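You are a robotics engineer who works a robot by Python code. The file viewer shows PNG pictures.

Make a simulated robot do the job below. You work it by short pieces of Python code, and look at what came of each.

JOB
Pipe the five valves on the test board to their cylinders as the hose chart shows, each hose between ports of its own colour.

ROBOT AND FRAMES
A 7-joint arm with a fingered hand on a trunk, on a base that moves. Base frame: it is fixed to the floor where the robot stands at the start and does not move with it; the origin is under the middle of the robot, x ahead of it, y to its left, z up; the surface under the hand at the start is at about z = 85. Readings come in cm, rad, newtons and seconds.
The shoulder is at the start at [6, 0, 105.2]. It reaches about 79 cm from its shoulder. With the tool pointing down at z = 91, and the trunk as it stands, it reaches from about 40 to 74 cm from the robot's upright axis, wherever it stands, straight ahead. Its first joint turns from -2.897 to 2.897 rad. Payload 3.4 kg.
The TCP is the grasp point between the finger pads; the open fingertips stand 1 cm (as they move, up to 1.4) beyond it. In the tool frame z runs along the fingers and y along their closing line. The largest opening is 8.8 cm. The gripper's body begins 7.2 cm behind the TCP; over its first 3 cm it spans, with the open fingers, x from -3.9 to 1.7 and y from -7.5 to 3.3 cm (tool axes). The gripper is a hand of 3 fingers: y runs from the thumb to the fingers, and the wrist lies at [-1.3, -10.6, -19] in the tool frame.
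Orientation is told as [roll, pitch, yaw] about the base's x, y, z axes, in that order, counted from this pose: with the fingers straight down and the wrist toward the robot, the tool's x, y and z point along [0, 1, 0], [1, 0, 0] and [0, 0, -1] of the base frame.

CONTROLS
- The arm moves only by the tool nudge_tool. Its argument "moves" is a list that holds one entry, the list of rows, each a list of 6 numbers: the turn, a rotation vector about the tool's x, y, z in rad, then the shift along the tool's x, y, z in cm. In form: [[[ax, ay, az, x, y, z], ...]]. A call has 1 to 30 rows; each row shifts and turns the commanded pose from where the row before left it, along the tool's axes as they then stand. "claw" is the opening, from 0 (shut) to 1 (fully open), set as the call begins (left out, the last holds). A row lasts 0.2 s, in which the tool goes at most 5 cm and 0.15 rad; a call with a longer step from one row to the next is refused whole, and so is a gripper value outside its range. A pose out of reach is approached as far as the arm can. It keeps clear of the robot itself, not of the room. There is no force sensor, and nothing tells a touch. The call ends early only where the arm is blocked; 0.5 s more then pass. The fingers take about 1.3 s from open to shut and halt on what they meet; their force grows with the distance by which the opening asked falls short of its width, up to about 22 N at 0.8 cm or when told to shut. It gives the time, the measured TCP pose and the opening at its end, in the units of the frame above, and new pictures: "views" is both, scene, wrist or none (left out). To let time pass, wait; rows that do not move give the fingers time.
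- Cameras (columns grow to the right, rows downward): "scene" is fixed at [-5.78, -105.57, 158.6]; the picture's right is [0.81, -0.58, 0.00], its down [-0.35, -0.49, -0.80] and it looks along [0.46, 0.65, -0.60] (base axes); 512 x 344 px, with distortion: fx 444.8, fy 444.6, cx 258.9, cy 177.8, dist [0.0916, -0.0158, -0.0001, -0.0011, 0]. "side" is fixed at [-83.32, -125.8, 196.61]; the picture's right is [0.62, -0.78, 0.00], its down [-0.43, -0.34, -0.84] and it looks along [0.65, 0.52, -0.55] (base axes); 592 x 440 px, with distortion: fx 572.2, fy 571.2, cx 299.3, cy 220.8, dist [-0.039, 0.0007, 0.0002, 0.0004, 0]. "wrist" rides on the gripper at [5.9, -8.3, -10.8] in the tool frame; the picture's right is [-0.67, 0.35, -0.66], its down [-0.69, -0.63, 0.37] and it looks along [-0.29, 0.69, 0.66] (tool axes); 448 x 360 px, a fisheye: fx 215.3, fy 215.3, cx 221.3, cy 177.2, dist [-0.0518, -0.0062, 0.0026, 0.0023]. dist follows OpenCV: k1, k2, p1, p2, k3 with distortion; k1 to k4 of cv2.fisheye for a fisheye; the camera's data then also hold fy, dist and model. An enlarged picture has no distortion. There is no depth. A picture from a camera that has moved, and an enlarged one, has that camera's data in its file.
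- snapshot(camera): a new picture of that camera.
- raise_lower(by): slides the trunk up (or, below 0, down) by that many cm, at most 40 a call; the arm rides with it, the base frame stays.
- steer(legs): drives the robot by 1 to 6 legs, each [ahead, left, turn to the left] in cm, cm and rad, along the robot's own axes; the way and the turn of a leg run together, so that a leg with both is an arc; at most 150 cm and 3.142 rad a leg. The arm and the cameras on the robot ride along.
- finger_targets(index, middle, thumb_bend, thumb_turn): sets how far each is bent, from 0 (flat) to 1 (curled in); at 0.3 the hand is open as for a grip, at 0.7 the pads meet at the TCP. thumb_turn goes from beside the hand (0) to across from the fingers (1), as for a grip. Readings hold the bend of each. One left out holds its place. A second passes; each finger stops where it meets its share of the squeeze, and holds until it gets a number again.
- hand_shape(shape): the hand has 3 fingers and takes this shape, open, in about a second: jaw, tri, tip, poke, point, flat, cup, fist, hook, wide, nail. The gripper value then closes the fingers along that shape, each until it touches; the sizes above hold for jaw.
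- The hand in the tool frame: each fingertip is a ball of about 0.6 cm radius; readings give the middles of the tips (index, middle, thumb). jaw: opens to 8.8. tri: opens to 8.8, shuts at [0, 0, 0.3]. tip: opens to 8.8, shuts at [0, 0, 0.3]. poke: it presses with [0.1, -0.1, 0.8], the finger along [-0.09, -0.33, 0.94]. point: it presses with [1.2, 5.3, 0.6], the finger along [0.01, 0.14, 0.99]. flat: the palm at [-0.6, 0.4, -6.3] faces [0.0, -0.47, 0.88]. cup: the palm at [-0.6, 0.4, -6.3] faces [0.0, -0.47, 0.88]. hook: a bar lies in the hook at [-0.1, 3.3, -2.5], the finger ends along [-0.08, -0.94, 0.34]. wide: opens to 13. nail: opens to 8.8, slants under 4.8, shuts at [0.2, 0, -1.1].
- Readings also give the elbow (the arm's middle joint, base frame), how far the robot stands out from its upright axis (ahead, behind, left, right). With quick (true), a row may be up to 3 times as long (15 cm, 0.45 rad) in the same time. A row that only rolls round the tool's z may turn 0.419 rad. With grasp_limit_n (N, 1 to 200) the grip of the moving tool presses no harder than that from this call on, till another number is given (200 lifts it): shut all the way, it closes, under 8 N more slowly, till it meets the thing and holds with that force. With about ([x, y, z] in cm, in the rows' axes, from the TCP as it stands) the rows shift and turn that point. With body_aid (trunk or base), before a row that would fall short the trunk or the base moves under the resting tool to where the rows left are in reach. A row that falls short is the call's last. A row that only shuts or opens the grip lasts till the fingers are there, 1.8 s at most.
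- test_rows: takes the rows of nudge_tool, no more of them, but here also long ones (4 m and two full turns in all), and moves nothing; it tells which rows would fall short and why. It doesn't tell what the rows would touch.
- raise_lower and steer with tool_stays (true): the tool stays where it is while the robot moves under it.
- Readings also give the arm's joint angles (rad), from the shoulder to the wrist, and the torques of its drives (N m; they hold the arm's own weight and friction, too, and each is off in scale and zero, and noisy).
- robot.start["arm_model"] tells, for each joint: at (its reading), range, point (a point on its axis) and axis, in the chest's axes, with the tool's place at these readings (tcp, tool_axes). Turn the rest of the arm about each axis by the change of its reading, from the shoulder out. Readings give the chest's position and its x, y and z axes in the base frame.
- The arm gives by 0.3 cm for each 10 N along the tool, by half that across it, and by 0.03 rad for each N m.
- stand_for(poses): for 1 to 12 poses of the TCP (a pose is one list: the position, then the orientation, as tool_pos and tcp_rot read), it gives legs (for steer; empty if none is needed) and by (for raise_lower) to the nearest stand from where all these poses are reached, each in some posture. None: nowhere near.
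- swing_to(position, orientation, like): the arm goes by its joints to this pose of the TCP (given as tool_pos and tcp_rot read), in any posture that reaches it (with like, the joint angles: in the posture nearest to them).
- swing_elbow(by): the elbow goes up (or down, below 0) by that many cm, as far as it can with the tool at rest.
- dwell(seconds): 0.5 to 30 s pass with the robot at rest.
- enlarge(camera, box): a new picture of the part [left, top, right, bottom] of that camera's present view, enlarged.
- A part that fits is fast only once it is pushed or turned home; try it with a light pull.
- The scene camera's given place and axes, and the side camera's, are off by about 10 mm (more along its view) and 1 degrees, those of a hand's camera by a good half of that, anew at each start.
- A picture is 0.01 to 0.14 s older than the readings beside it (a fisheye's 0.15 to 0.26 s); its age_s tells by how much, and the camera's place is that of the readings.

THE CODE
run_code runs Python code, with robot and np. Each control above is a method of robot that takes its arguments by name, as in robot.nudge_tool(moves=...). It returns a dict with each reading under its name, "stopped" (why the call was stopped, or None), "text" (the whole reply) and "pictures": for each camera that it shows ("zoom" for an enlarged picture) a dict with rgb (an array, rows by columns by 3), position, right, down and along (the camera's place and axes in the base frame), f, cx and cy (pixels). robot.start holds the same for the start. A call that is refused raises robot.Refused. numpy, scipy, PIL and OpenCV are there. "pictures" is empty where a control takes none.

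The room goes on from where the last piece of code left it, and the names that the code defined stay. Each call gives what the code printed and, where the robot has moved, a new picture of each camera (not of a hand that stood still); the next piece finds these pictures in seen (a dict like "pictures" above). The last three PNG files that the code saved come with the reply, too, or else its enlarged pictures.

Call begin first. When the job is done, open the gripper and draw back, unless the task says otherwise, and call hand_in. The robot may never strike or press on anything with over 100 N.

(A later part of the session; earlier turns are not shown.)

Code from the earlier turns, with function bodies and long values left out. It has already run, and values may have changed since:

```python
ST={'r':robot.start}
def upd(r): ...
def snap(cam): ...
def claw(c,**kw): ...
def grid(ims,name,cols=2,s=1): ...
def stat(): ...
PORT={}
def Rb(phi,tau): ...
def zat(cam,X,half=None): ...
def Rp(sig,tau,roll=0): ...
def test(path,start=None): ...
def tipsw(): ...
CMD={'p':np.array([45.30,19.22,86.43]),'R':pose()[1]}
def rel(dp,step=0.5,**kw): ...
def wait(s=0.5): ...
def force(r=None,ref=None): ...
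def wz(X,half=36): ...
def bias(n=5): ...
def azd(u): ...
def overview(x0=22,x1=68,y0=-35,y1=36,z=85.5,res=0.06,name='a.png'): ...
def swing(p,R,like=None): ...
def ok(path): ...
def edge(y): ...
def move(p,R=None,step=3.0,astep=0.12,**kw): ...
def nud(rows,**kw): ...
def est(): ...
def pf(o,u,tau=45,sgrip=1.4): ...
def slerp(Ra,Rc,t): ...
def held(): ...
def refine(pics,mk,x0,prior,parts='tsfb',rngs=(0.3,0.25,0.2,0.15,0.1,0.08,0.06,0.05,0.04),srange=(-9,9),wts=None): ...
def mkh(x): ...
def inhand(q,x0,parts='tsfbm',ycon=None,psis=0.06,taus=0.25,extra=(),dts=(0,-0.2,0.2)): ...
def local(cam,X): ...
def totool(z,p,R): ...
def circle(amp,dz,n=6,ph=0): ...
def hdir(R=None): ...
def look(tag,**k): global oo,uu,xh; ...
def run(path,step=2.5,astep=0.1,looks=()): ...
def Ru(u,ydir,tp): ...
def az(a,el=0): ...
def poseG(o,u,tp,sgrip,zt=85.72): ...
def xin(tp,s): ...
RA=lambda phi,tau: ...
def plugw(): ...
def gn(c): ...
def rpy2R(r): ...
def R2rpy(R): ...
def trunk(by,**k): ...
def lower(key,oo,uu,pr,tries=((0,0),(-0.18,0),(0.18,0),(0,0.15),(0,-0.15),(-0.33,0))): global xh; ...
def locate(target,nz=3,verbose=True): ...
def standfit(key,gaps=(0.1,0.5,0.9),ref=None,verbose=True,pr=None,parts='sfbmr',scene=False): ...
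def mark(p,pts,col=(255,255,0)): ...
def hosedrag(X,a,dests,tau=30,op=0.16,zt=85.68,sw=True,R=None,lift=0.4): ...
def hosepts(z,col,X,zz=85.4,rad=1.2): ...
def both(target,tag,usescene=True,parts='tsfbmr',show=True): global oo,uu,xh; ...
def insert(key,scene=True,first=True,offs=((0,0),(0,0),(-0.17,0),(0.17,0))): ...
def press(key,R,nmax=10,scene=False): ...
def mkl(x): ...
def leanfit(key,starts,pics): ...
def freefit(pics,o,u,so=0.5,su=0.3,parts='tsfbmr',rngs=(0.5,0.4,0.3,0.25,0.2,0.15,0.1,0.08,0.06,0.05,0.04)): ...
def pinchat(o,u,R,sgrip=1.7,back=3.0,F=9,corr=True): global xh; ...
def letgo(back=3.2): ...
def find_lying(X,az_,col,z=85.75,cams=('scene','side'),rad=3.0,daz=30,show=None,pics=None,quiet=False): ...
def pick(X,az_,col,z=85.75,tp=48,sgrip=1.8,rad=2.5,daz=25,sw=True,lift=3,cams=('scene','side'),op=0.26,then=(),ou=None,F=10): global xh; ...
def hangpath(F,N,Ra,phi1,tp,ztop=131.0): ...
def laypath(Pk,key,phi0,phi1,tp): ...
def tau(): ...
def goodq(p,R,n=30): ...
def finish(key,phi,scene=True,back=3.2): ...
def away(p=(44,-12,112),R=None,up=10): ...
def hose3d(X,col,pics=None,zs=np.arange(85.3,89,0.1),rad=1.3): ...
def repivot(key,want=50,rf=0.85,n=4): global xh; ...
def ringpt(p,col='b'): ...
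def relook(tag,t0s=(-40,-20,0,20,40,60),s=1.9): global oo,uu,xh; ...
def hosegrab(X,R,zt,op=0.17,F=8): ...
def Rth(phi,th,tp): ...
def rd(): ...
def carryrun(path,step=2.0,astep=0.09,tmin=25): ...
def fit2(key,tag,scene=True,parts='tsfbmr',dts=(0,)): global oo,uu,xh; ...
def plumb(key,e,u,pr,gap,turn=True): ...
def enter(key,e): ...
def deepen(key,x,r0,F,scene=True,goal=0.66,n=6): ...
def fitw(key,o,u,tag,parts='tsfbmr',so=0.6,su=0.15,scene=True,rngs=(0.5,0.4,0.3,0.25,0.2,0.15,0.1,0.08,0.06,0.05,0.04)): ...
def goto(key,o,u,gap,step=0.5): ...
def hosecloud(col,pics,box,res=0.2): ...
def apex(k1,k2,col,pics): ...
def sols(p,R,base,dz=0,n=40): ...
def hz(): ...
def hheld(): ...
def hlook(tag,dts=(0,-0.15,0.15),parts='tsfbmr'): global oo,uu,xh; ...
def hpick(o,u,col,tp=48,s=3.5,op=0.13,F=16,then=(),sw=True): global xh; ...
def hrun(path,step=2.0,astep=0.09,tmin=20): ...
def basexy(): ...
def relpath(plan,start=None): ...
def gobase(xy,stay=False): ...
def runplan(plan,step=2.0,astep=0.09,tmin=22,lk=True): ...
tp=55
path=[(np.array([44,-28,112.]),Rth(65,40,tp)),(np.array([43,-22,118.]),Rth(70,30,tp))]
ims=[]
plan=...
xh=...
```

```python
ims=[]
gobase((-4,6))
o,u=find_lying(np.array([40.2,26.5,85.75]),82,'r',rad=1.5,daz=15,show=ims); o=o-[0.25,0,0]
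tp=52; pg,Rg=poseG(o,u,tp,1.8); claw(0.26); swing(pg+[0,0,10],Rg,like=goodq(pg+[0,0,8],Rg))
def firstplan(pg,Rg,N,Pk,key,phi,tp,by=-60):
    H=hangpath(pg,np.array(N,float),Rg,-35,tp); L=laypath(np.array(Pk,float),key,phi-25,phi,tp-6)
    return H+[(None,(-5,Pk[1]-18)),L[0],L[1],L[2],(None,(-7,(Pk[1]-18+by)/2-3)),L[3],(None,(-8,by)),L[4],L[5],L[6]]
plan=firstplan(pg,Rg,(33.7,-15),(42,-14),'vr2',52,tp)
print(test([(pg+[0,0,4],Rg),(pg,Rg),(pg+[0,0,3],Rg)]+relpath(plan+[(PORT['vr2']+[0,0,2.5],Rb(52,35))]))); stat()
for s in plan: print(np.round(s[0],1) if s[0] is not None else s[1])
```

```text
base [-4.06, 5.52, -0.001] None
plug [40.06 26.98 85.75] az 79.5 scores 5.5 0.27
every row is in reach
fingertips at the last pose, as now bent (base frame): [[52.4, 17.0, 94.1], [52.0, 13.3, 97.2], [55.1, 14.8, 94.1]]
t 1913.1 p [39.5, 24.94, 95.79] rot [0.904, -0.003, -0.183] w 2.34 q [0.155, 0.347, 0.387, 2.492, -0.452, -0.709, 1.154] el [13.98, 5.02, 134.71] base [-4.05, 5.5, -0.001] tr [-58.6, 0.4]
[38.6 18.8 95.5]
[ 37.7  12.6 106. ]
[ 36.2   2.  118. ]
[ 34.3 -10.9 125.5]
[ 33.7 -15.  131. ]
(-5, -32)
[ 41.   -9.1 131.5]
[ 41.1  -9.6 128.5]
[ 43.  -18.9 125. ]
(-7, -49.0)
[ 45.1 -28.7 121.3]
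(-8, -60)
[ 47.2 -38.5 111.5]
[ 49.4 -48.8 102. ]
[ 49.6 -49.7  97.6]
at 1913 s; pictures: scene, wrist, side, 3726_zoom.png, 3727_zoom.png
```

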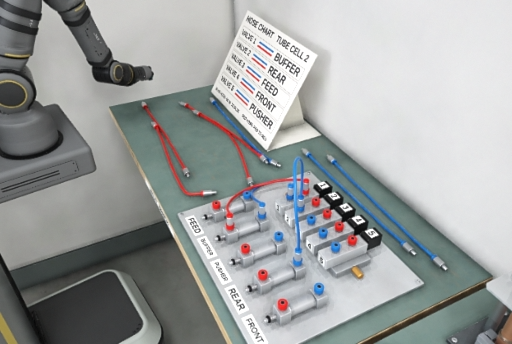

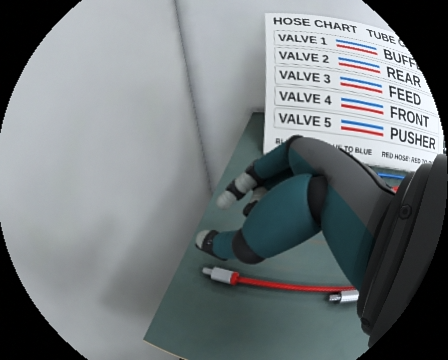

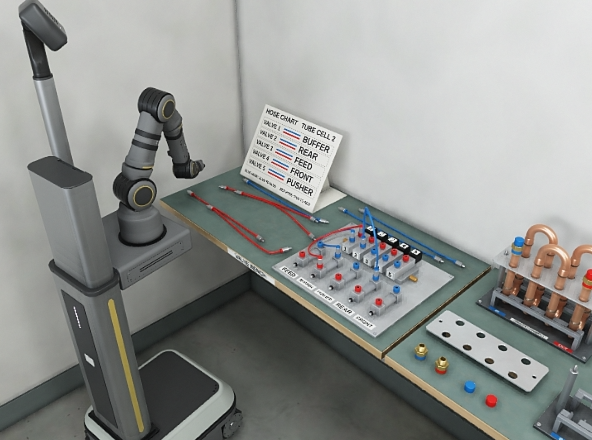

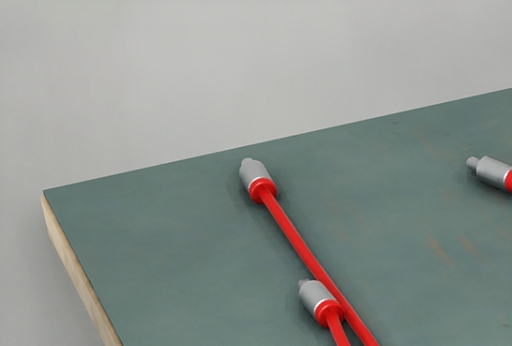

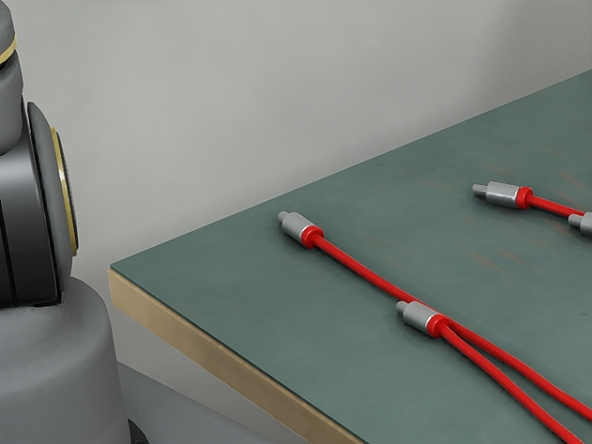

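```python
ims=[]
if pick(None,None,'r',tp=tp,sgrip=1.7,ou=(o,u),sw=False,then=relpath(plan)):
    claw(0.0,grasp_limit_n=13)
    for i,s in enumerate(plan[:5]):
        okk=runplan([s],step=2.5,astep=0.1)
        if i in (0,1,4) or not okk: ims.append(zat('scene',CMD['p']+[0,-2,-1],30)['rgb'][:,56:456])
        if not okk: break
stat(); grid(ims,'a.png',4)
```

```text
plug [39.84 27.02 85.75] az 92.2 scores 2.8 0.27
touch [(-0.02, 0.8), (-0.1, 1.3), (-0.18, 3.1)] tips [85.75 85.85]
lift t 1925.5 o [1.01 0.17 1.44] h,s [-0.16  1.75] tau,psi [49.6   6.61] sc 0.51 w 1.56 [[0.08, 1.14, 0.2], [0.16, -1.19, 0.25]]
w0 h,s [-0.4   1.81] tau,psi [41.  4.] sc 0.13 w 1.1 axis [ 0.19  0.71 -0.68]
pivoted or lost at 0
t 1928.8 p [38.55, 18.75, 95.61] rot [-0.038, -0.009, -0.159] w 1.1 q [-1.784, 0.62, -1.393, 2.313, 0.719, 0.243, 0.073] el [2.27, 21.73, 132.34] base [-4.05, 5.5, -0.001] tr [-58.6, 0.4]
at 1929 s; pictures: scene, wrist, side, a.png
```

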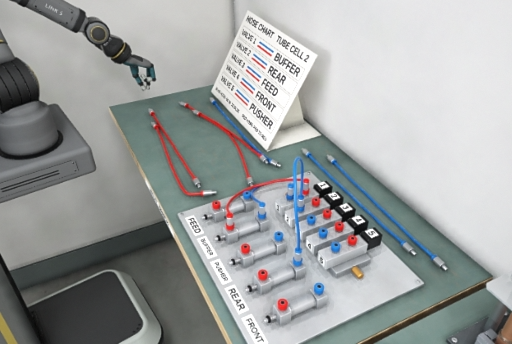

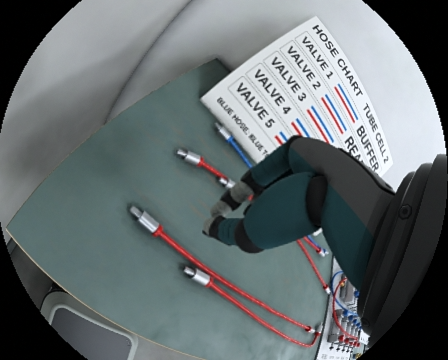

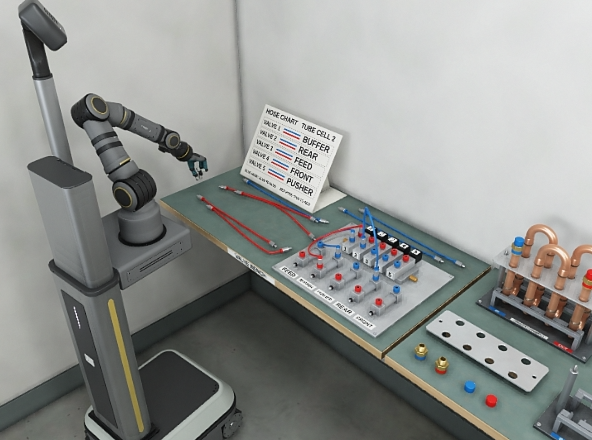

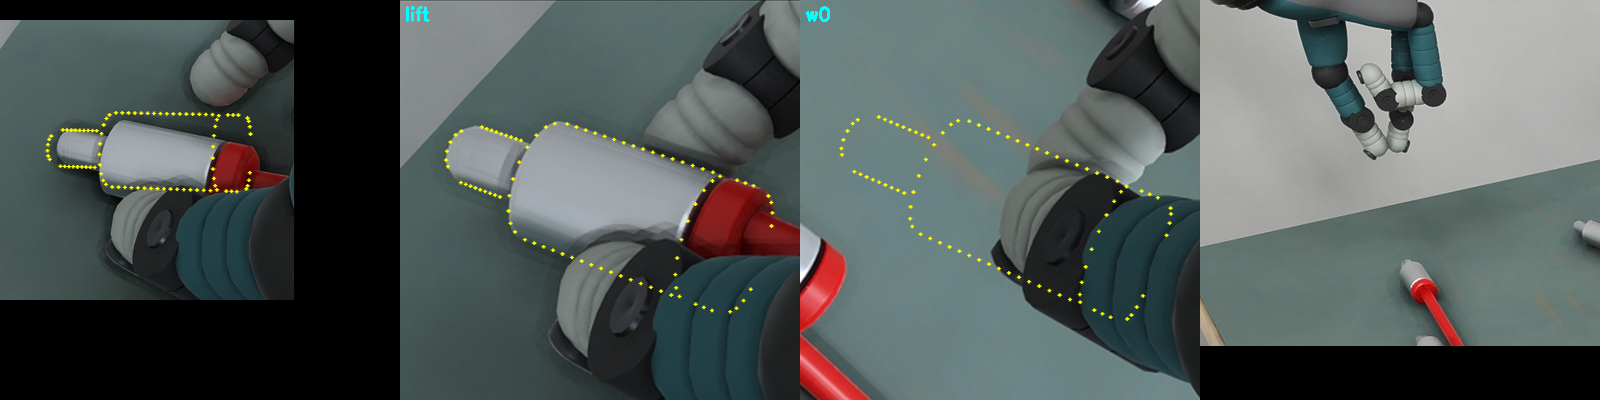

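```python
ims=[]
def refit(o,u,col,rad=0.8,daz=10,smin=0.38,show=None):
    o2,u2=find_lying(o-1.2*u,azd(u),col,z=o[2],rad=rad,daz=daz,pics=[wz(o-u*0.8)],quiet=True,show=show); s=find_lying.s
    print('  refit',o2[:2],'az %.1f sc %.2f'%(azd(u2),s)); return ((o2,u2) if s>smin else (o,u))+(s,)
def pick2(o,u,col,tp=50,s=1.75,op=0.25,F=10,then=(),sw=True,like=None,zt=85.72,lift=3):
    global xh
    xh=None; fn=lambda o,u:poseG(o,u,tp,s,zt); pg,Rg=fn(o,u); claw(op)
    if sw: swing(pg+[0,0,9],Rg,like=goodq(pg+[0,0,8],Rg) if like is None else like)
    else: move(pg+[0,0,9],Rg)
    wait(); o,u,sc=refit(o,u,col,rad=1.2,daz=16,show=ims); pg,Rg=fn(o,u)
    if sc<0.38: print('no clear view'); return False
    if not ok([(pg+[0,0,5],Rg),(pg,Rg),(pg+[0,0,3],Rg)]+list(then)): return False
    move(pg+[0,0,7],Rg); wait(); o,u,_=refit(o,u,col,rad=0.5,daz=6); pg,Rg=fn(o,u)
    move(pg+[0,0,3],Rg,step=2); move(pg+[0,0,1.4],Rg,step=1.2); pg=pg-bias(3); rs=[move(pg+[0,0,zz],Rg) for zz in (0.9,0.6,0.4)]
    r0={'joint torques':np.mean([r['joint torques'] for r in rs],0)}; zz=0.3; log=[]
    while zz>-0.35:
        zz-=0.08; r=move(pg+[0,0,zz],Rg); Fz=force(r,r0)[2]; log.append((round(zz,2),round(float(Fz),1)))
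        if Fz>2.5 and zz<0.1 or Fz>6: break
    print('  touch',log[-2:],'tips',tipsw()[[0,2],2])
    claw(0.0,grasp_limit_n=F); wait(); xh=xin(tp,s)
    rel([0,0,1.2],step=0.6); rel([0,0,lift-1.2],step=1.2); wait(); return hlook('lift',dts=(0,))>0.33
claw(0.25); xh=None
X=np.array([39.5,20,85.75]); o,u=find_lying(X,80,'r',rad=2.5,daz=20,pics=[wz(X,half=45)],show=ims)
tp=50; pg,Rg=poseG(o,u,tp,1.75)
plan=firstplan(pg,Rg,(33,-22),(42,-14),'vr2',52,tp)
print(pick2(o,u,'r',tp,then=relpath(plan),sw=False)); stat(); grid(ims,'a.png',4)
```

```text
plug [39.67 21.32 85.75] az 82.1 scores 6.0 0.61
  refit [39.74 21.41] az 81.9 sc 0.63
  refit [39.77 21.49] az 81.6 sc 0.55
  touch [(-0.02, 1.4), (-0.1, 2.9)] tips [85.77 85.94]
lift h,s [-0.25  1.91] tau,psi [49. -0.] sc 0.52 w 0.62 axis [0.14 0.99 0.02]
True
t 1944.3 p [39.49, 19.5, 88.68] rot [0.875, 0.001, -0.148] w 0.62 q [0.112, 0.621, 0.112, 2.417, -0.684, -0.911, 1.124] el [19.99, 3.97, 130.44] base [-4.05, 5.5, -0.001] tr [-58.6, 0.4]
at 1944 s; pictures: scene, wrist, side, a.png
```

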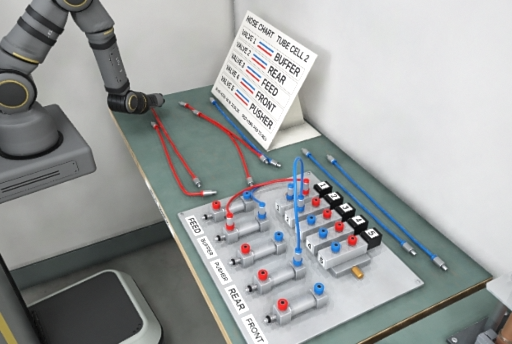

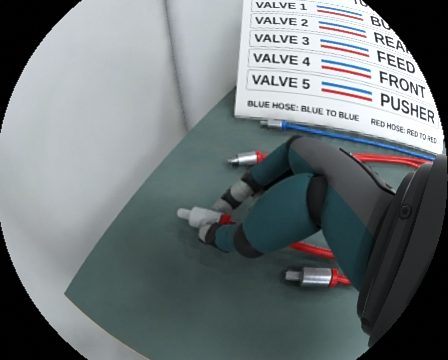

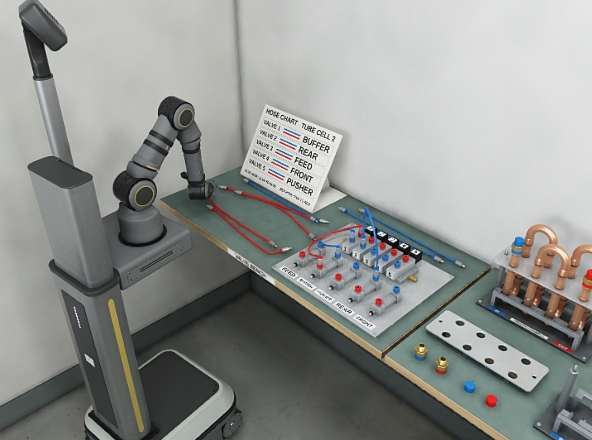

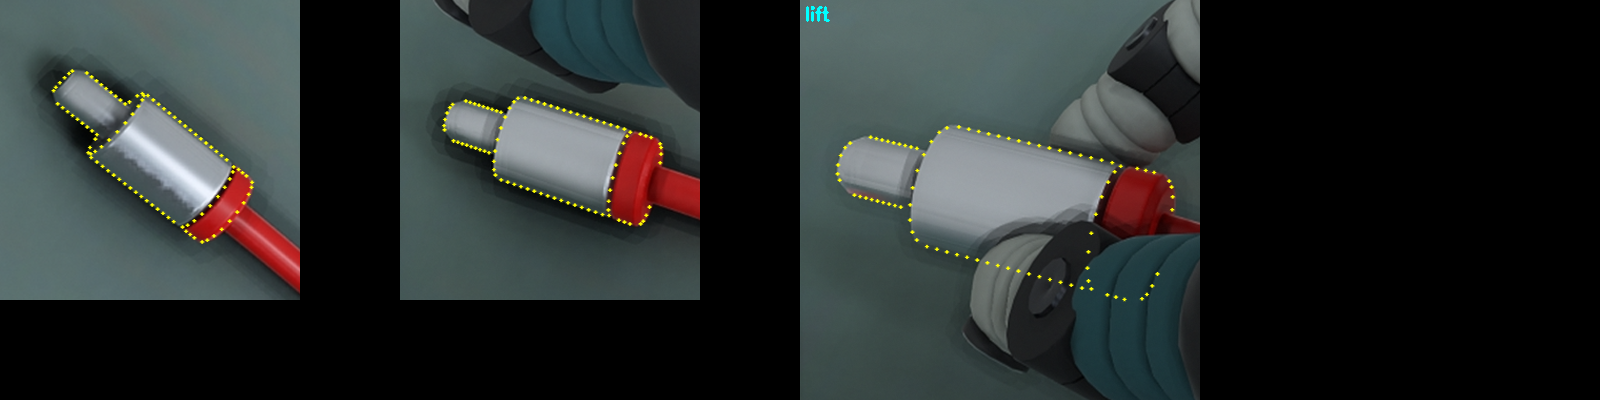

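```python
ims=[]
p0,R0p=CMD['p'].copy(),CMD['R'].copy()
steps=[((p0+plan[0][0])/2+[0,0,0.5],slerp(R0p,plan[0][1],0.5))]+plan[:5]
for i,s in enumerate(steps):
    okk=runplan([s],step=2.0,astep=0.09)
    ims.append(zat('scene',CMD['p']+[0,-3,-1],34)['rgb'][:,56:456])
    if not okk: break
stat(); grid(ims,'a.png',4)
```

```text
w0 h,s [-0.26  1.89] tau,psi [42.  0.] sc 0.45 w 0.67 axis [ 0.15  0.93 -0.33]
w0 h,s [-0.29  1.83] tau,psi [32.  3.] sc 0.50 w 0.71 axis [ 0.17  0.79 -0.59]
w0 h,s [-0.39  1.99] tau,psi [24. -1.] sc 0.19 w 0.71 axis [-0.1   0.42 -0.9 ]
pivoted or lost at 0
t 1952.1 p [37.25, 5.55, 105.94] rot [-0.702, 0.001, 0.179] w 0.71 q [-1.957, 1.096, -1.925, 2.438, 0.998, 0.508, -0.944] el [-3.04, 27.78, 124.3] base [-4.05, 5.5, -0.001] tr [-58.6, 0.4]
at 1952 s; pictures: scene, wrist, side, a.png
```

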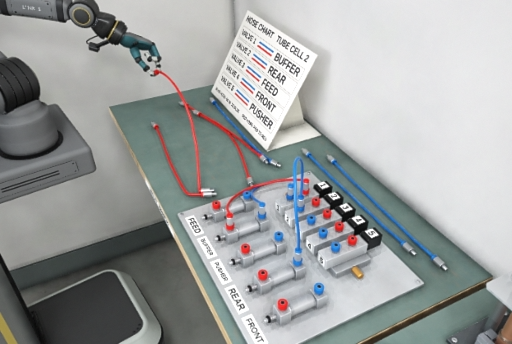

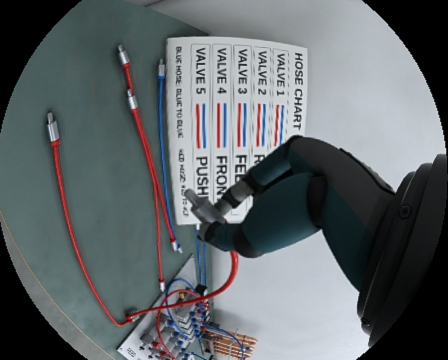

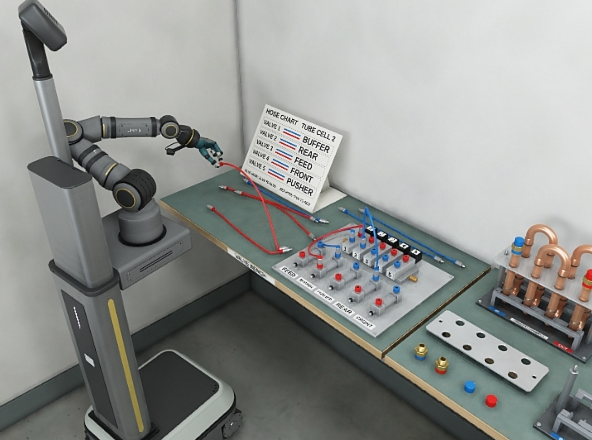

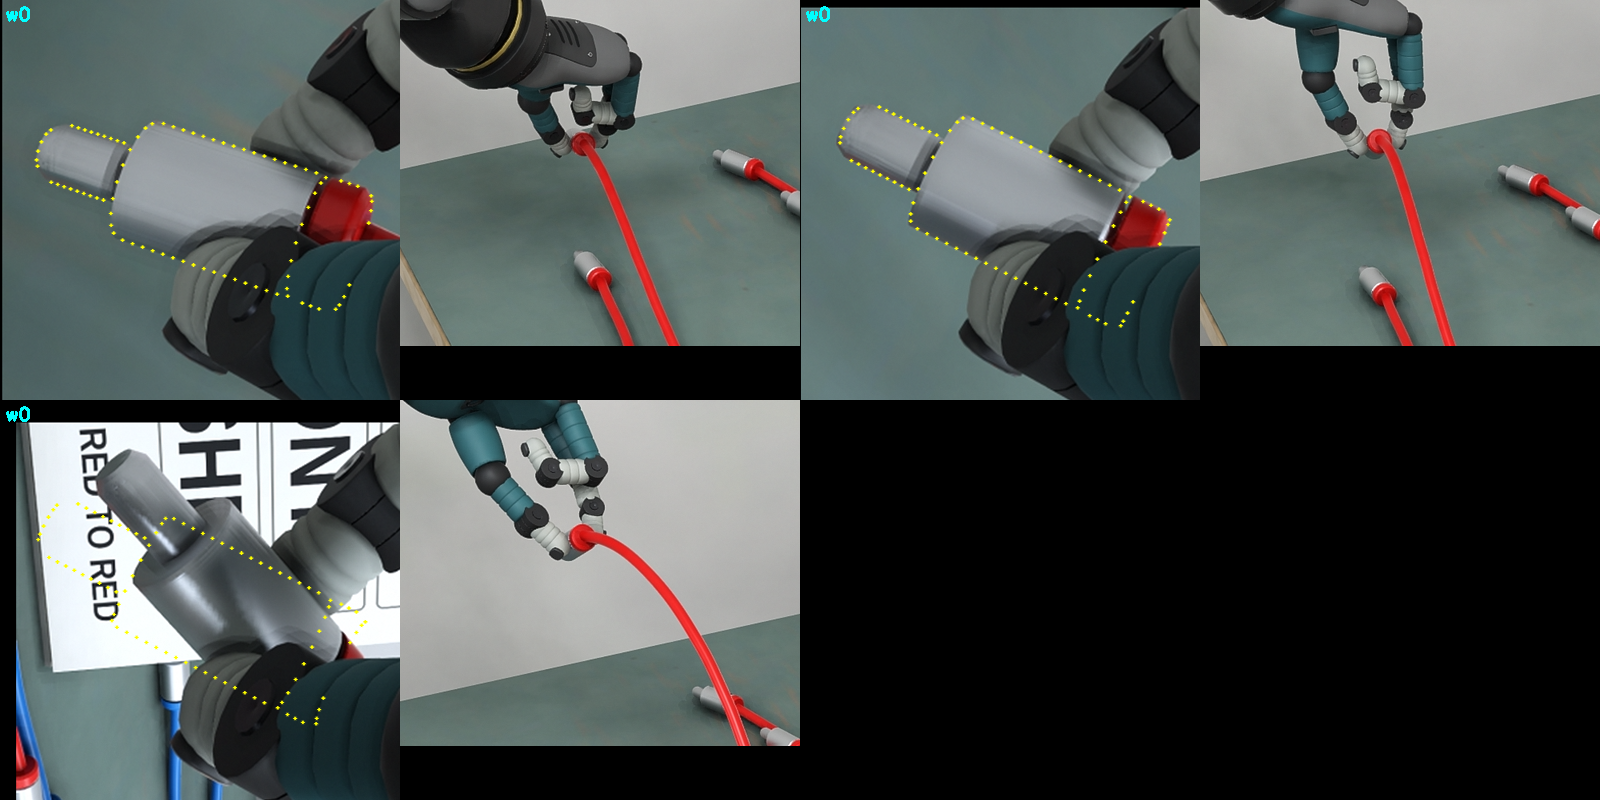

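```python
ims=[zat('scene',np.array([33,-23,87.]),24),zat('side',np.array([33,-23,87.]),24),wz(np.array([33,-23,87.]),half=30),zat('side',CMD['p']+[0,-4,-2],36)]
grid(ims,'a.png',2); relook('r',t0s=(-25,-10,5),s=1.9)
```

```text
r h,s [-0.5   1.66] tau,psi [-6.49  1.94] sc 0.57 w 0.71 axis [-0.12  0.82 -0.56]
at 1952 s; pictures: a.png
```

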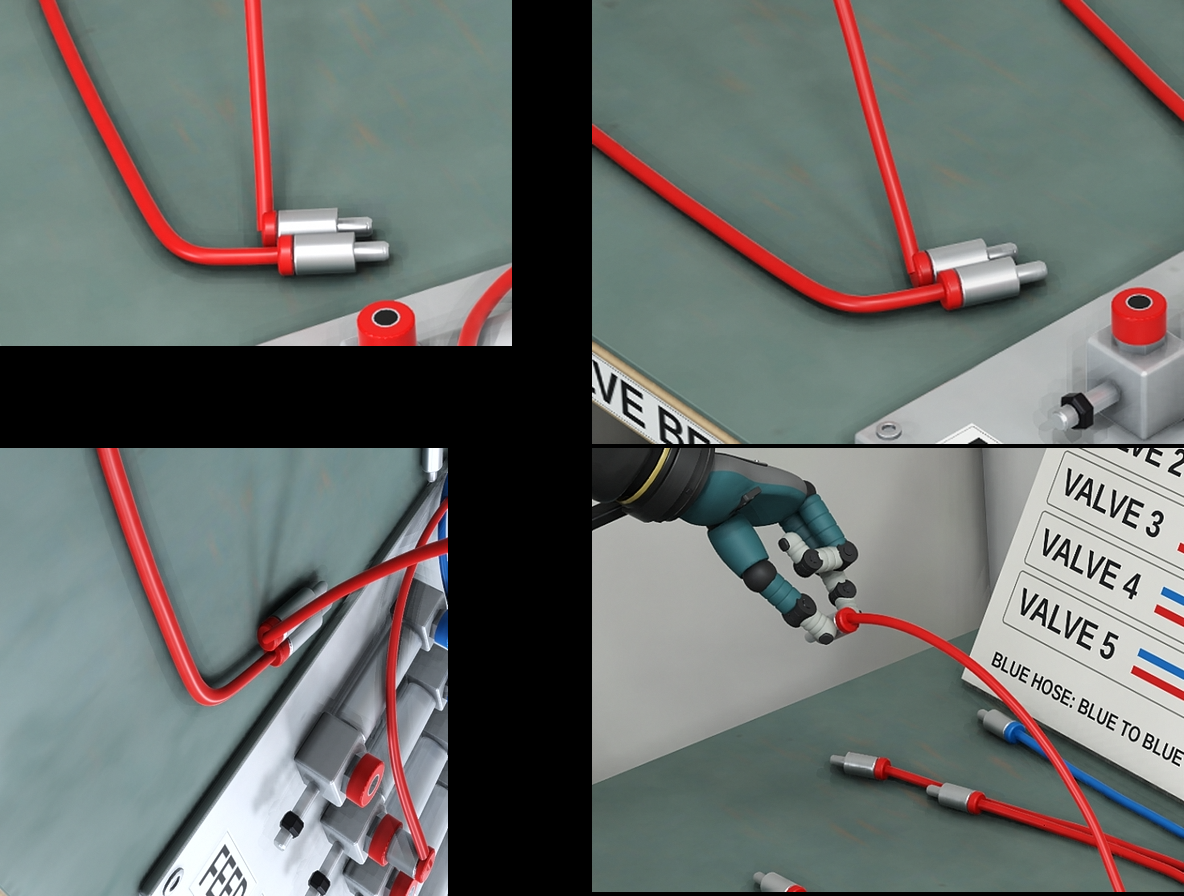

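```python
ims=[]
path=[(np.array([39,9,101.]),Rth(-82,25,-6)),(np.array([39,9,101.]),Rth(-40,25,-6)),(np.array([39,9,101.]),Rth(-5,25,-6)),(np.array([39,9,101.]),Rth(-5,60,-6))]
if ok(path):
    for i,q_ in enumerate(path):
        move(*q_,step=2,astep=0.1); wait(); hlook('y%d'%i,dts=(0,-0.25,0.25)); ims.append(zat('scene',CMD['p']+[0,-3,-1],34)['rgb'][:,56:456])
stat(); grid(ims,'a.png',4)
```

```text
NOT OK: would fall short: row 4 (row 4: joint 4, 7 at its end (1 is at the shoulder); short by 0.2 cm and 0.262 rad; the last pose is in reach with the trunk moved by -15.0 cm; with body_aid the robot looks for a place from which the rows are in reach)
fingertips at the last pose, as now bent (base frame): [[39.5, 10.0, 101.0], [35.0, 9.2, 103.7], [39.1, 7.8, 100.9]]
t 1952.1 p [37.25, 5.55, 105.94] rot [-0.702, 0.001, 0.179] w 0.71 q [-1.957, 1.096, -1.925, 2.438, 0.998, 0.508, -0.944] el [-3.04, 27.78, 124.3] base [-4.05, 5.5, -0.001] tr [-58.6, 0.4]
Traceback (most recent call last):
  File "code227", line 6, in <module>
    stat(); grid(ims,'a.png',4)
            ~~~~^^^^^^^^^^^^^^^
  File "code6", line 15, in grid
    h=max(i.shape[0] for i in ims); w=max(i.shape[1] for i in ims); rows=(len(ims)+cols-1)//cols
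ValueError: max() iterable argument is empty
at 1952 s; pictures: scene, wrist, side
```

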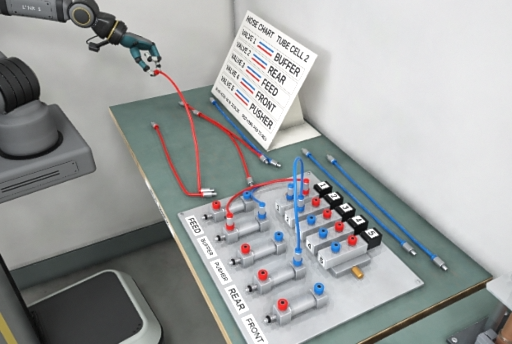

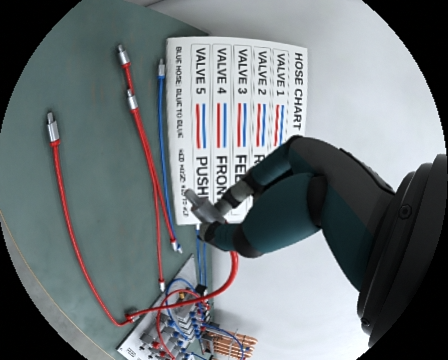

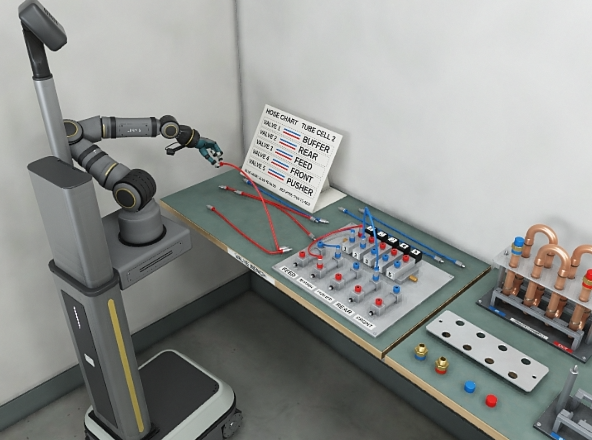

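```python
ims=[]
_grid=grid
def grid(ims,name,cols=2,s=1):
    if len(ims): _grid(ims,name,cols,s)
Q=np.array([43,9,100.])
path=[(Q,Rth(-82,22,-6)),(Q,Rth(-45,22,-6)),(Q,Rth(-10,22,-6)),(Q,Rth(-10,48,-6))]
if not ok(path): path=path[:3]
if ok(path):
    for i,q_ in enumerate(path):
        move(*q_,step=2,astep=0.1); wait(); hlook('y%d'%i,dts=(0,-0.25,0.25)); ims.append(zat('scene',CMD['p']+[0,-3,-1],34)['rgb'][:,56:456])
stat(); grid(ims,'a.png',4)
```

```text
y0 h,s [-0.43  1.61] tau,psi [-17.   1.] sc 0.49 w 0.73 axis [-0.13  0.97 -0.19]
y1 h,s [-0.48  1.69] tau,psi [-30.  -1.] sc 0.47 w 0.73 axis [-0.72  0.69  0.04]
y2 h,s [-0.39  1.57] tau,psi [-35.   5.] sc 0.46 w 0.79 axis [-0.96  0.27  0.12]
y3 h,s [-0.38  1.53] tau,psi [-47.   4.] sc 0.45 w 0.82 axis [-0.96  0.24 -0.12]
t 1961.8 p [43.04, 9.07, 99.98] rot [-0.944, 0.0, 1.396] w 0.82 q [-1.264, 1.314, -1.571, 2.494, 2.461, 1.665, -3.014] el [13.21, 28.24, 118.07] base [-4.05, 5.5, -0.001] tr [-58.6, 0.4]
at 1962 s; pictures: scene, wrist, side, a.png
```

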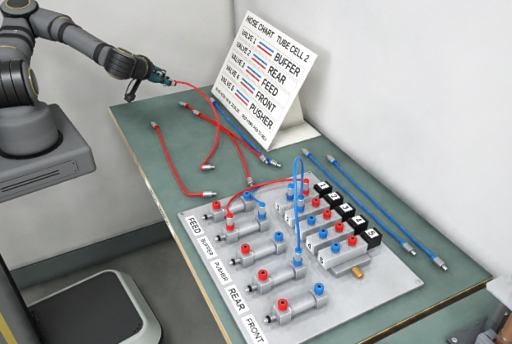

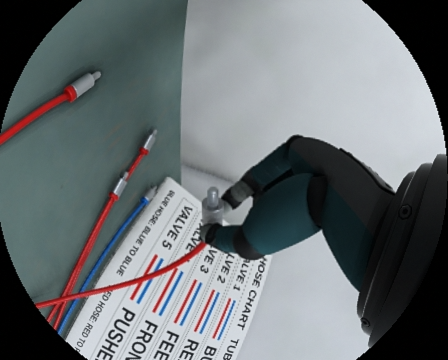

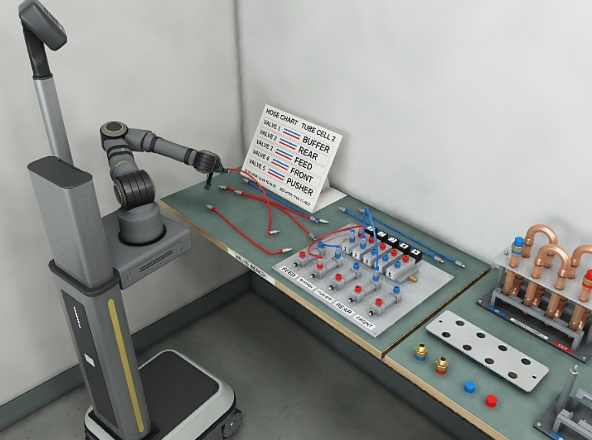

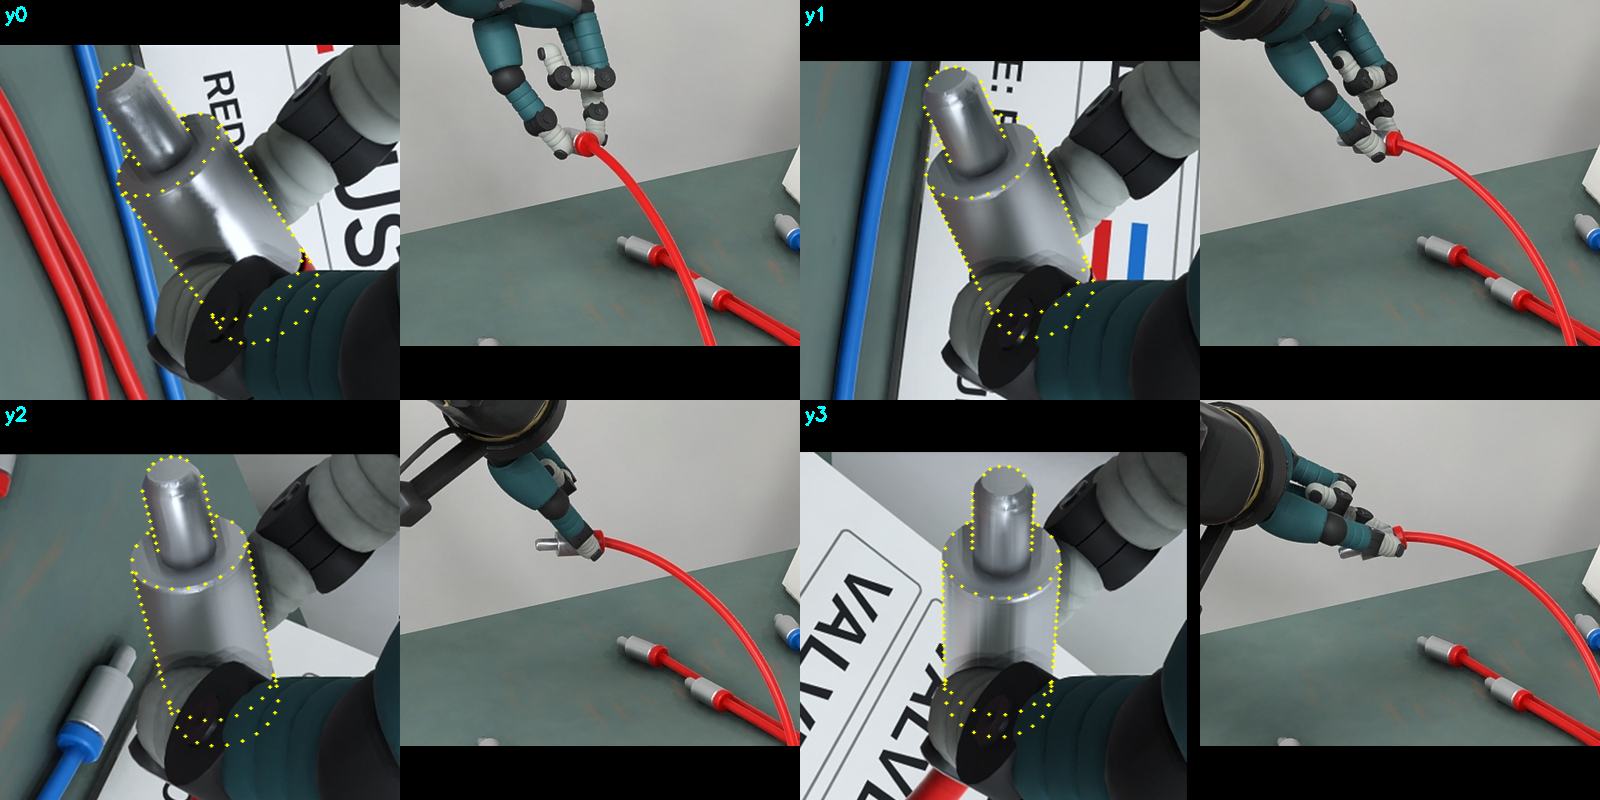

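```python
ims=[]
path=[(Q,Rth(-30,10,-20)),(np.array([42,18,95.]),Rth(-80,0,-25)),(np.array([42,25.0,88.5]),Rth(-92,0,-35)),(np.array([42,24.5,86.5]),Rth(-92,0,-40))]
if ok(path):
    for q_ in path: move(*q_,step=2,astep=0.12)
    print(rd()); claw(0.27); rel([0,0,9],step=2); xh=None
    def ft(**k):
        r=upd(robot.finger_targets(**k)); print(k,r['shape'],r['bend'],np.array(r['fingertips']).round(2).tolist(),r['width']); return r
    print(ST['r']['bend'],ST['r']['fingertips'])
    ft(middle=0.0); ims.append(snap('wrist')); ft(middle=0.3); ft(index=0.64,thumb_bend=0.65); ft(middle=0.55); ft(middle=0.62); ims.append(hz()); ft(middle=0.66)
    ims.append(zat('scene',CMD['p']+[0,0,2],24))
stat(); grid(ims,'a.png',3)
```

```text
(0.87, [0.67, 1.0, 0.64, 1.0], [[0.15, 0.79, 0.26], [0.26, -1.24, 0.21]])
[0.58, 0.93, 0.59, 1.0] [[0.01, 1.82, 0.41], [-0.73, -0.3, -4.01], [0.04, -1.83, 0.35]]
{'middle': 0.0} fingers [0.58, 0.84, 0.59, 1.0] [[0.01, 1.82, 0.41], [-0.79, 0.08, -2.7], [0.04, -1.83, 0.35]] 2.19
{'middle': 0.3} fingers [0.58, 0.73, 0.6, 1.0] [[0.01, 1.82, 0.41], [-0.87, 1.35, -1.31], [0.04, -1.83, 0.35]] 2.15
{'index': 0.64, 'thumb_bend': 0.65} fingers [0.64, 0.48, 0.65, 1.0] [[0.54, 1.23, 0.28], [-0.89, 3.33, -0.43], [0.08, -1.17, 0.29]] 1.06
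{'middle': 0.55} fingers [0.64, 0.55, 0.65, 1.0] [[0.54, 1.23, 0.28], [-0.99, 2.38, 0.22], [0.08, -1.17, 0.29]] 1.05
{'middle': 0.62} fingers [0.64, 0.61, 0.65, 1.0] [[0.54, 1.23, 0.28], [-1.03, 1.51, 0.36], [0.08, -1.17, 0.29]] 1.04
{'middle': 0.66} fingers [0.64, 0.66, 0.65, 1.0] [[0.54, 1.23, 0.28], [-1.02, 1.06, 0.38], [0.08, -1.17, 0.29]] 1.0
t 1978.4 p [42.05, 24.58, 95.53] rot [-0.702, 0.0, -0.032] w 1.0 q [-1.751, 1.67, -1.621, 1.726, 0.956, 1.014, 0.005] el [1.01, 31.8, 109.31] base [-4.05, 5.5, -0.001] tr [-58.6, 0.4]
at 1978 s; pictures: scene, wrist, side, a.png
```

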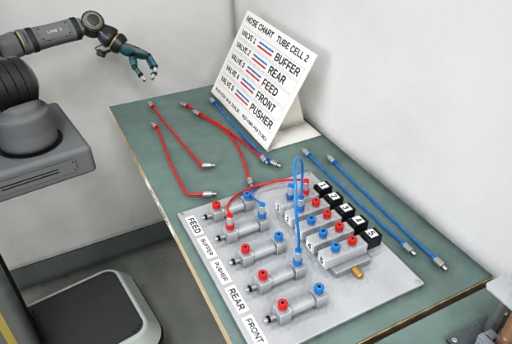

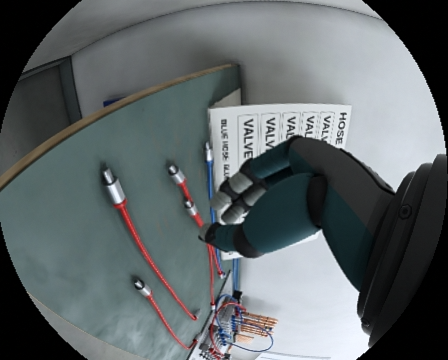

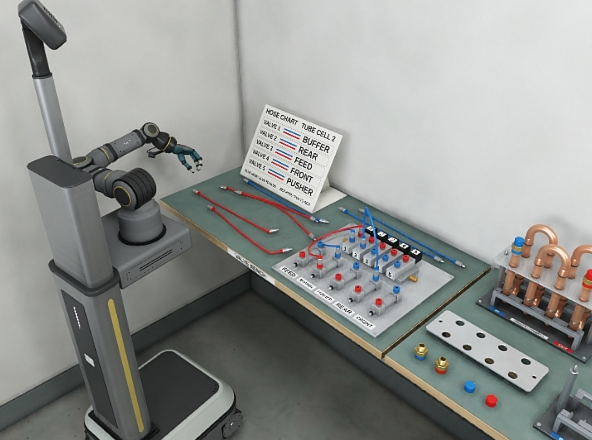

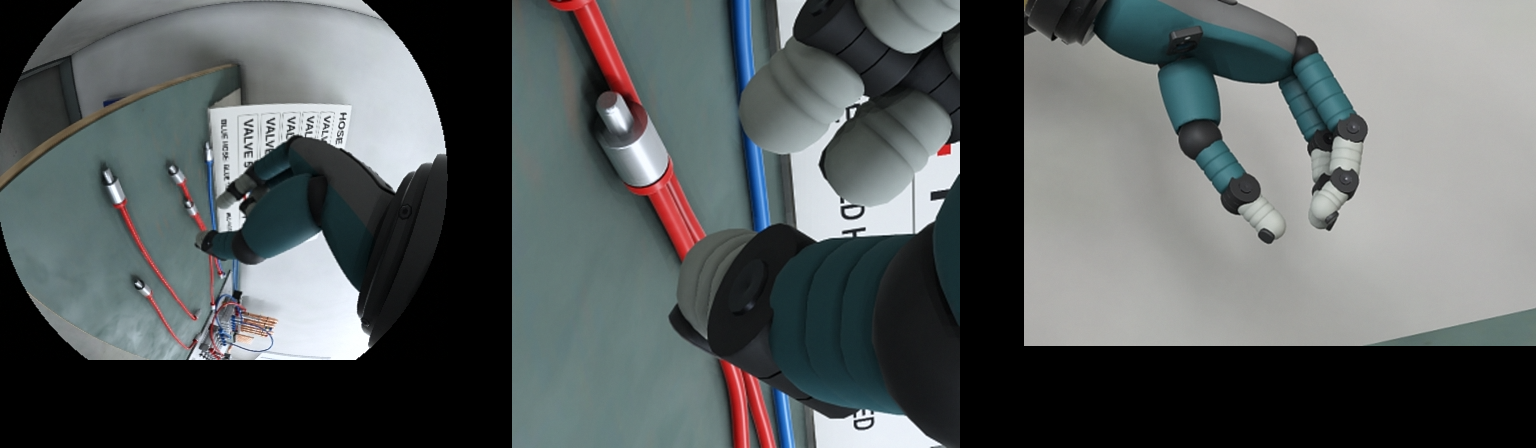

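```python
ims=[]
upd(robot.hand_shape(shape='tip')); claw(0.25); wait(2); print(ST['r']['bend'],ST['r']['fingertips'])
X=np.array([42,24.5,85.75]); o,u=find_lying(X,88,'r',rad=2.5,daz=20,pics=[wz(X,half=45)],show=ims)
move(CMD['p']+[0,-2,8])
def backstop(b=0.655,show=True):
    for k in range(4):
        r=upd(robot.finger_targets(middle=0.3))
        if r['fingertips'][1][1]>2.6: break
    for t in (0.56,0.62,b): r=upd(robot.finger_targets(middle=t))
    print('  backstop',r['bend'],np.array(r['fingertips']).round(2).tolist())
    if show: hlook('stop',dts=(0,))
tp=50
if pick2(o,u,'r',tp,s=1.7,lift=4): backstop()
ims.append(zat('scene',CMD['p']+[0,0,1],20)); stat(); grid(ims,'a.png',3)
```

```text
[0.59, 0.93, 0.61, 1.0] [[-0.05, 1.68, 0.33], [-0.8, -0.36, -3.99], [0.06, -1.78, 0.34]]
plug [41.76 26.18 85.75] az 84.2 scores 5.8 0.59
  refit [41.74 25.9 ] az 83.9 sc 0.65
  refit [41.78 25.98] az 83.9 sc 0.59
  touch [(-0.18, 0.7), (-0.26, 7.2)] tips [85.66 85.83]
lift h,s [-0.16  2.09] tau,psi [49. -1.] sc 0.49 w 0.75 axis [0.09 1.   0.02]
  backstop [0.65, 0.63, 0.64, 1.0] [[0.06, 0.84, 0.39], [-0.92, 1.27, 0.35], [0.06, -1.31, 0.16]]
stop h,s [-0.13  2.07] tau,psi [48. -1.] sc 0.49 w 0.71 axis [0.1  1.   0.03]
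t 2009.0 p [41.57, 24.02, 89.65] rot [0.874, -0.001, -0.112] w 0.71 q [-0.229, 0.616, -0.072, 2.32, 2.525, 0.881, -1.859] el [19.49, 9.41, 130.42] base [-4.05, 5.5, -0.001] tr [-58.6, 0.4]
at 2009 s; pictures: scene, wrist, side, a.png
```

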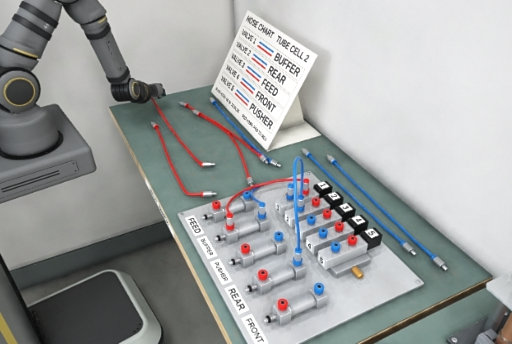

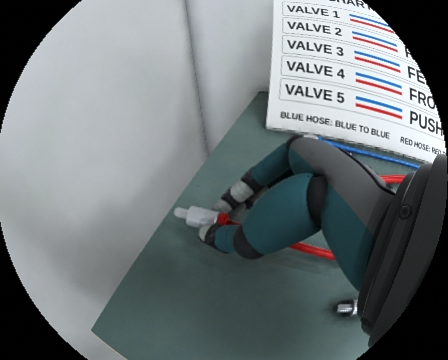

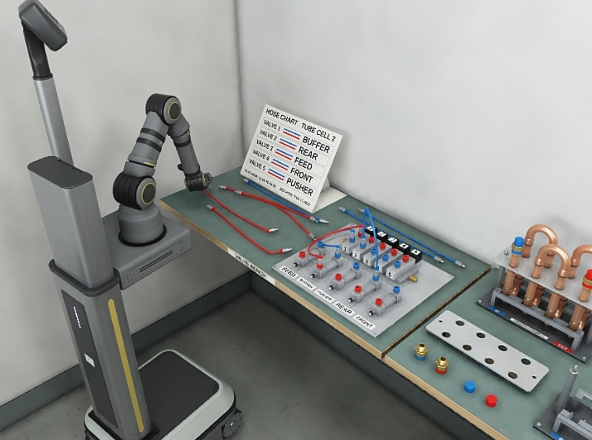

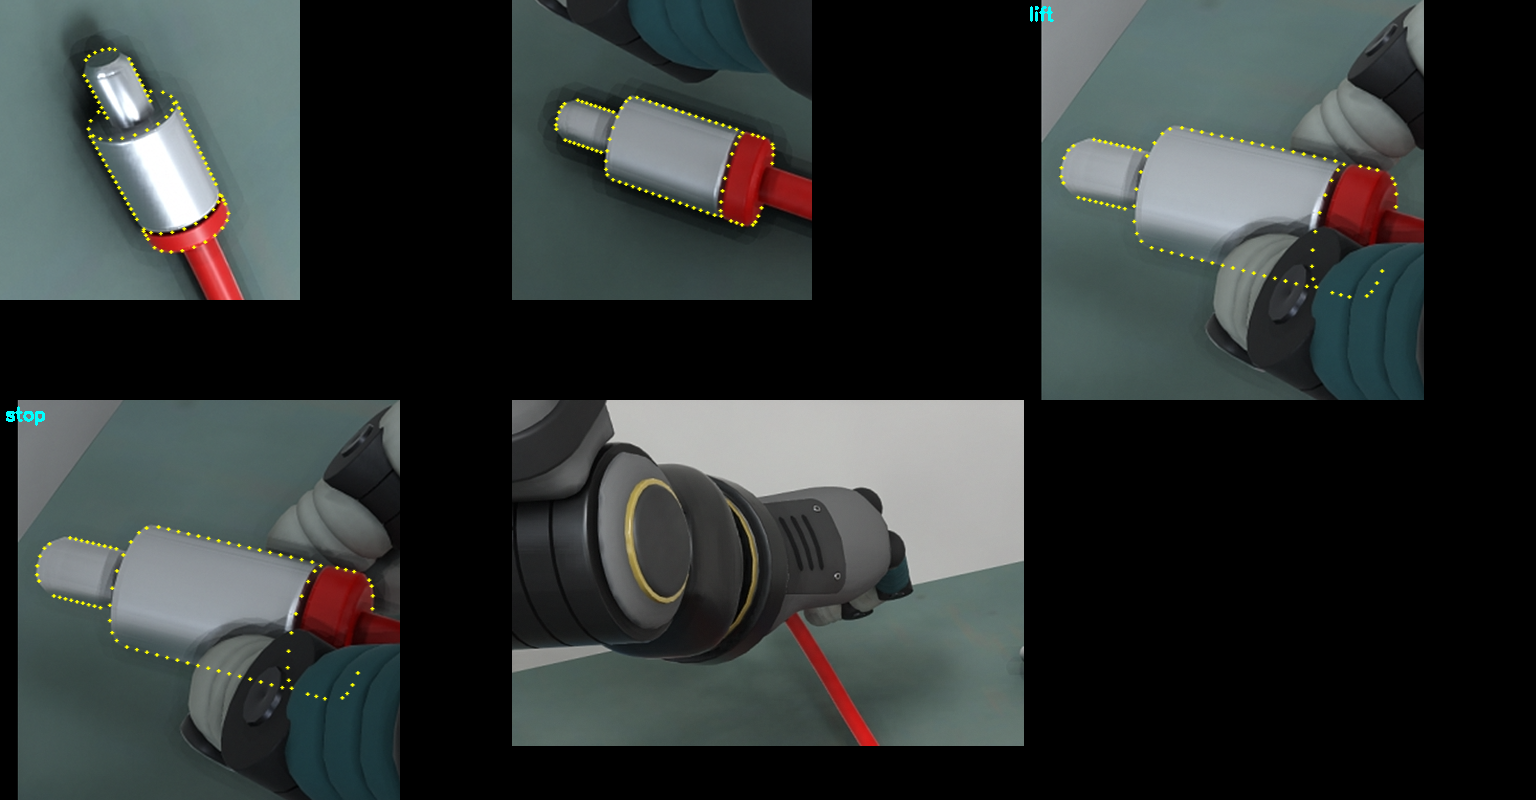

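```python
ims=[]
for t in (0.68,0.70):
    r=upd(robot.finger_targets(middle=t)); print(t,r['bend'],np.array(r['fingertips']).round(2).tolist()); hlook('m%.2f'%t,dts=(0,))
pg=CMD['p']-[0,0,4]; Rg=CMD['R'].copy()
plan=firstplan(pg,Rg,(38.5,-13),(42,-14),'vr2',52,tp)
print(test(relpath(plan))); grid(ims,'a.png',3)
```

```text
0.68 [0.65, 0.67, 0.64, 1.0] [[0.06, 0.84, 0.39], [-1.05, 0.91, 0.38], [0.06, -1.31, 0.16]]
m0.68 h,s [-0.13  2.08] tau,psi [49. -1.] sc 0.48 w 0.71 axis [0.1  0.99 0.02]
0.7 [0.66, 0.68, 0.64, 1.0] [[0.07, 0.86, 0.38], [-0.85, 0.75, 0.43], [0.13, -1.27, 0.39]]
m0.70 h,s [-0.12  2.1 ] tau,psi [49.  0.] sc 0.48 w 0.7 axis [0.12 0.99 0.01]
would fall short: row 14, 15 (row 14: joint 6, 7 at its end (1 is at the shoulder); short by 6.1 cm and 0.105 rad; another posture of the arm reaches the last pose; with body_aid the robot looks for a place from which the rows are in reach)
fingertips at the last pose, as now bent (base frame): [[53.1, 16.5, 97.3], [53.7, 16.9, 98.0], [54.8, 15.1, 97.3]]
at 2011 s; pictures: scene, wrist, side, a.png
```

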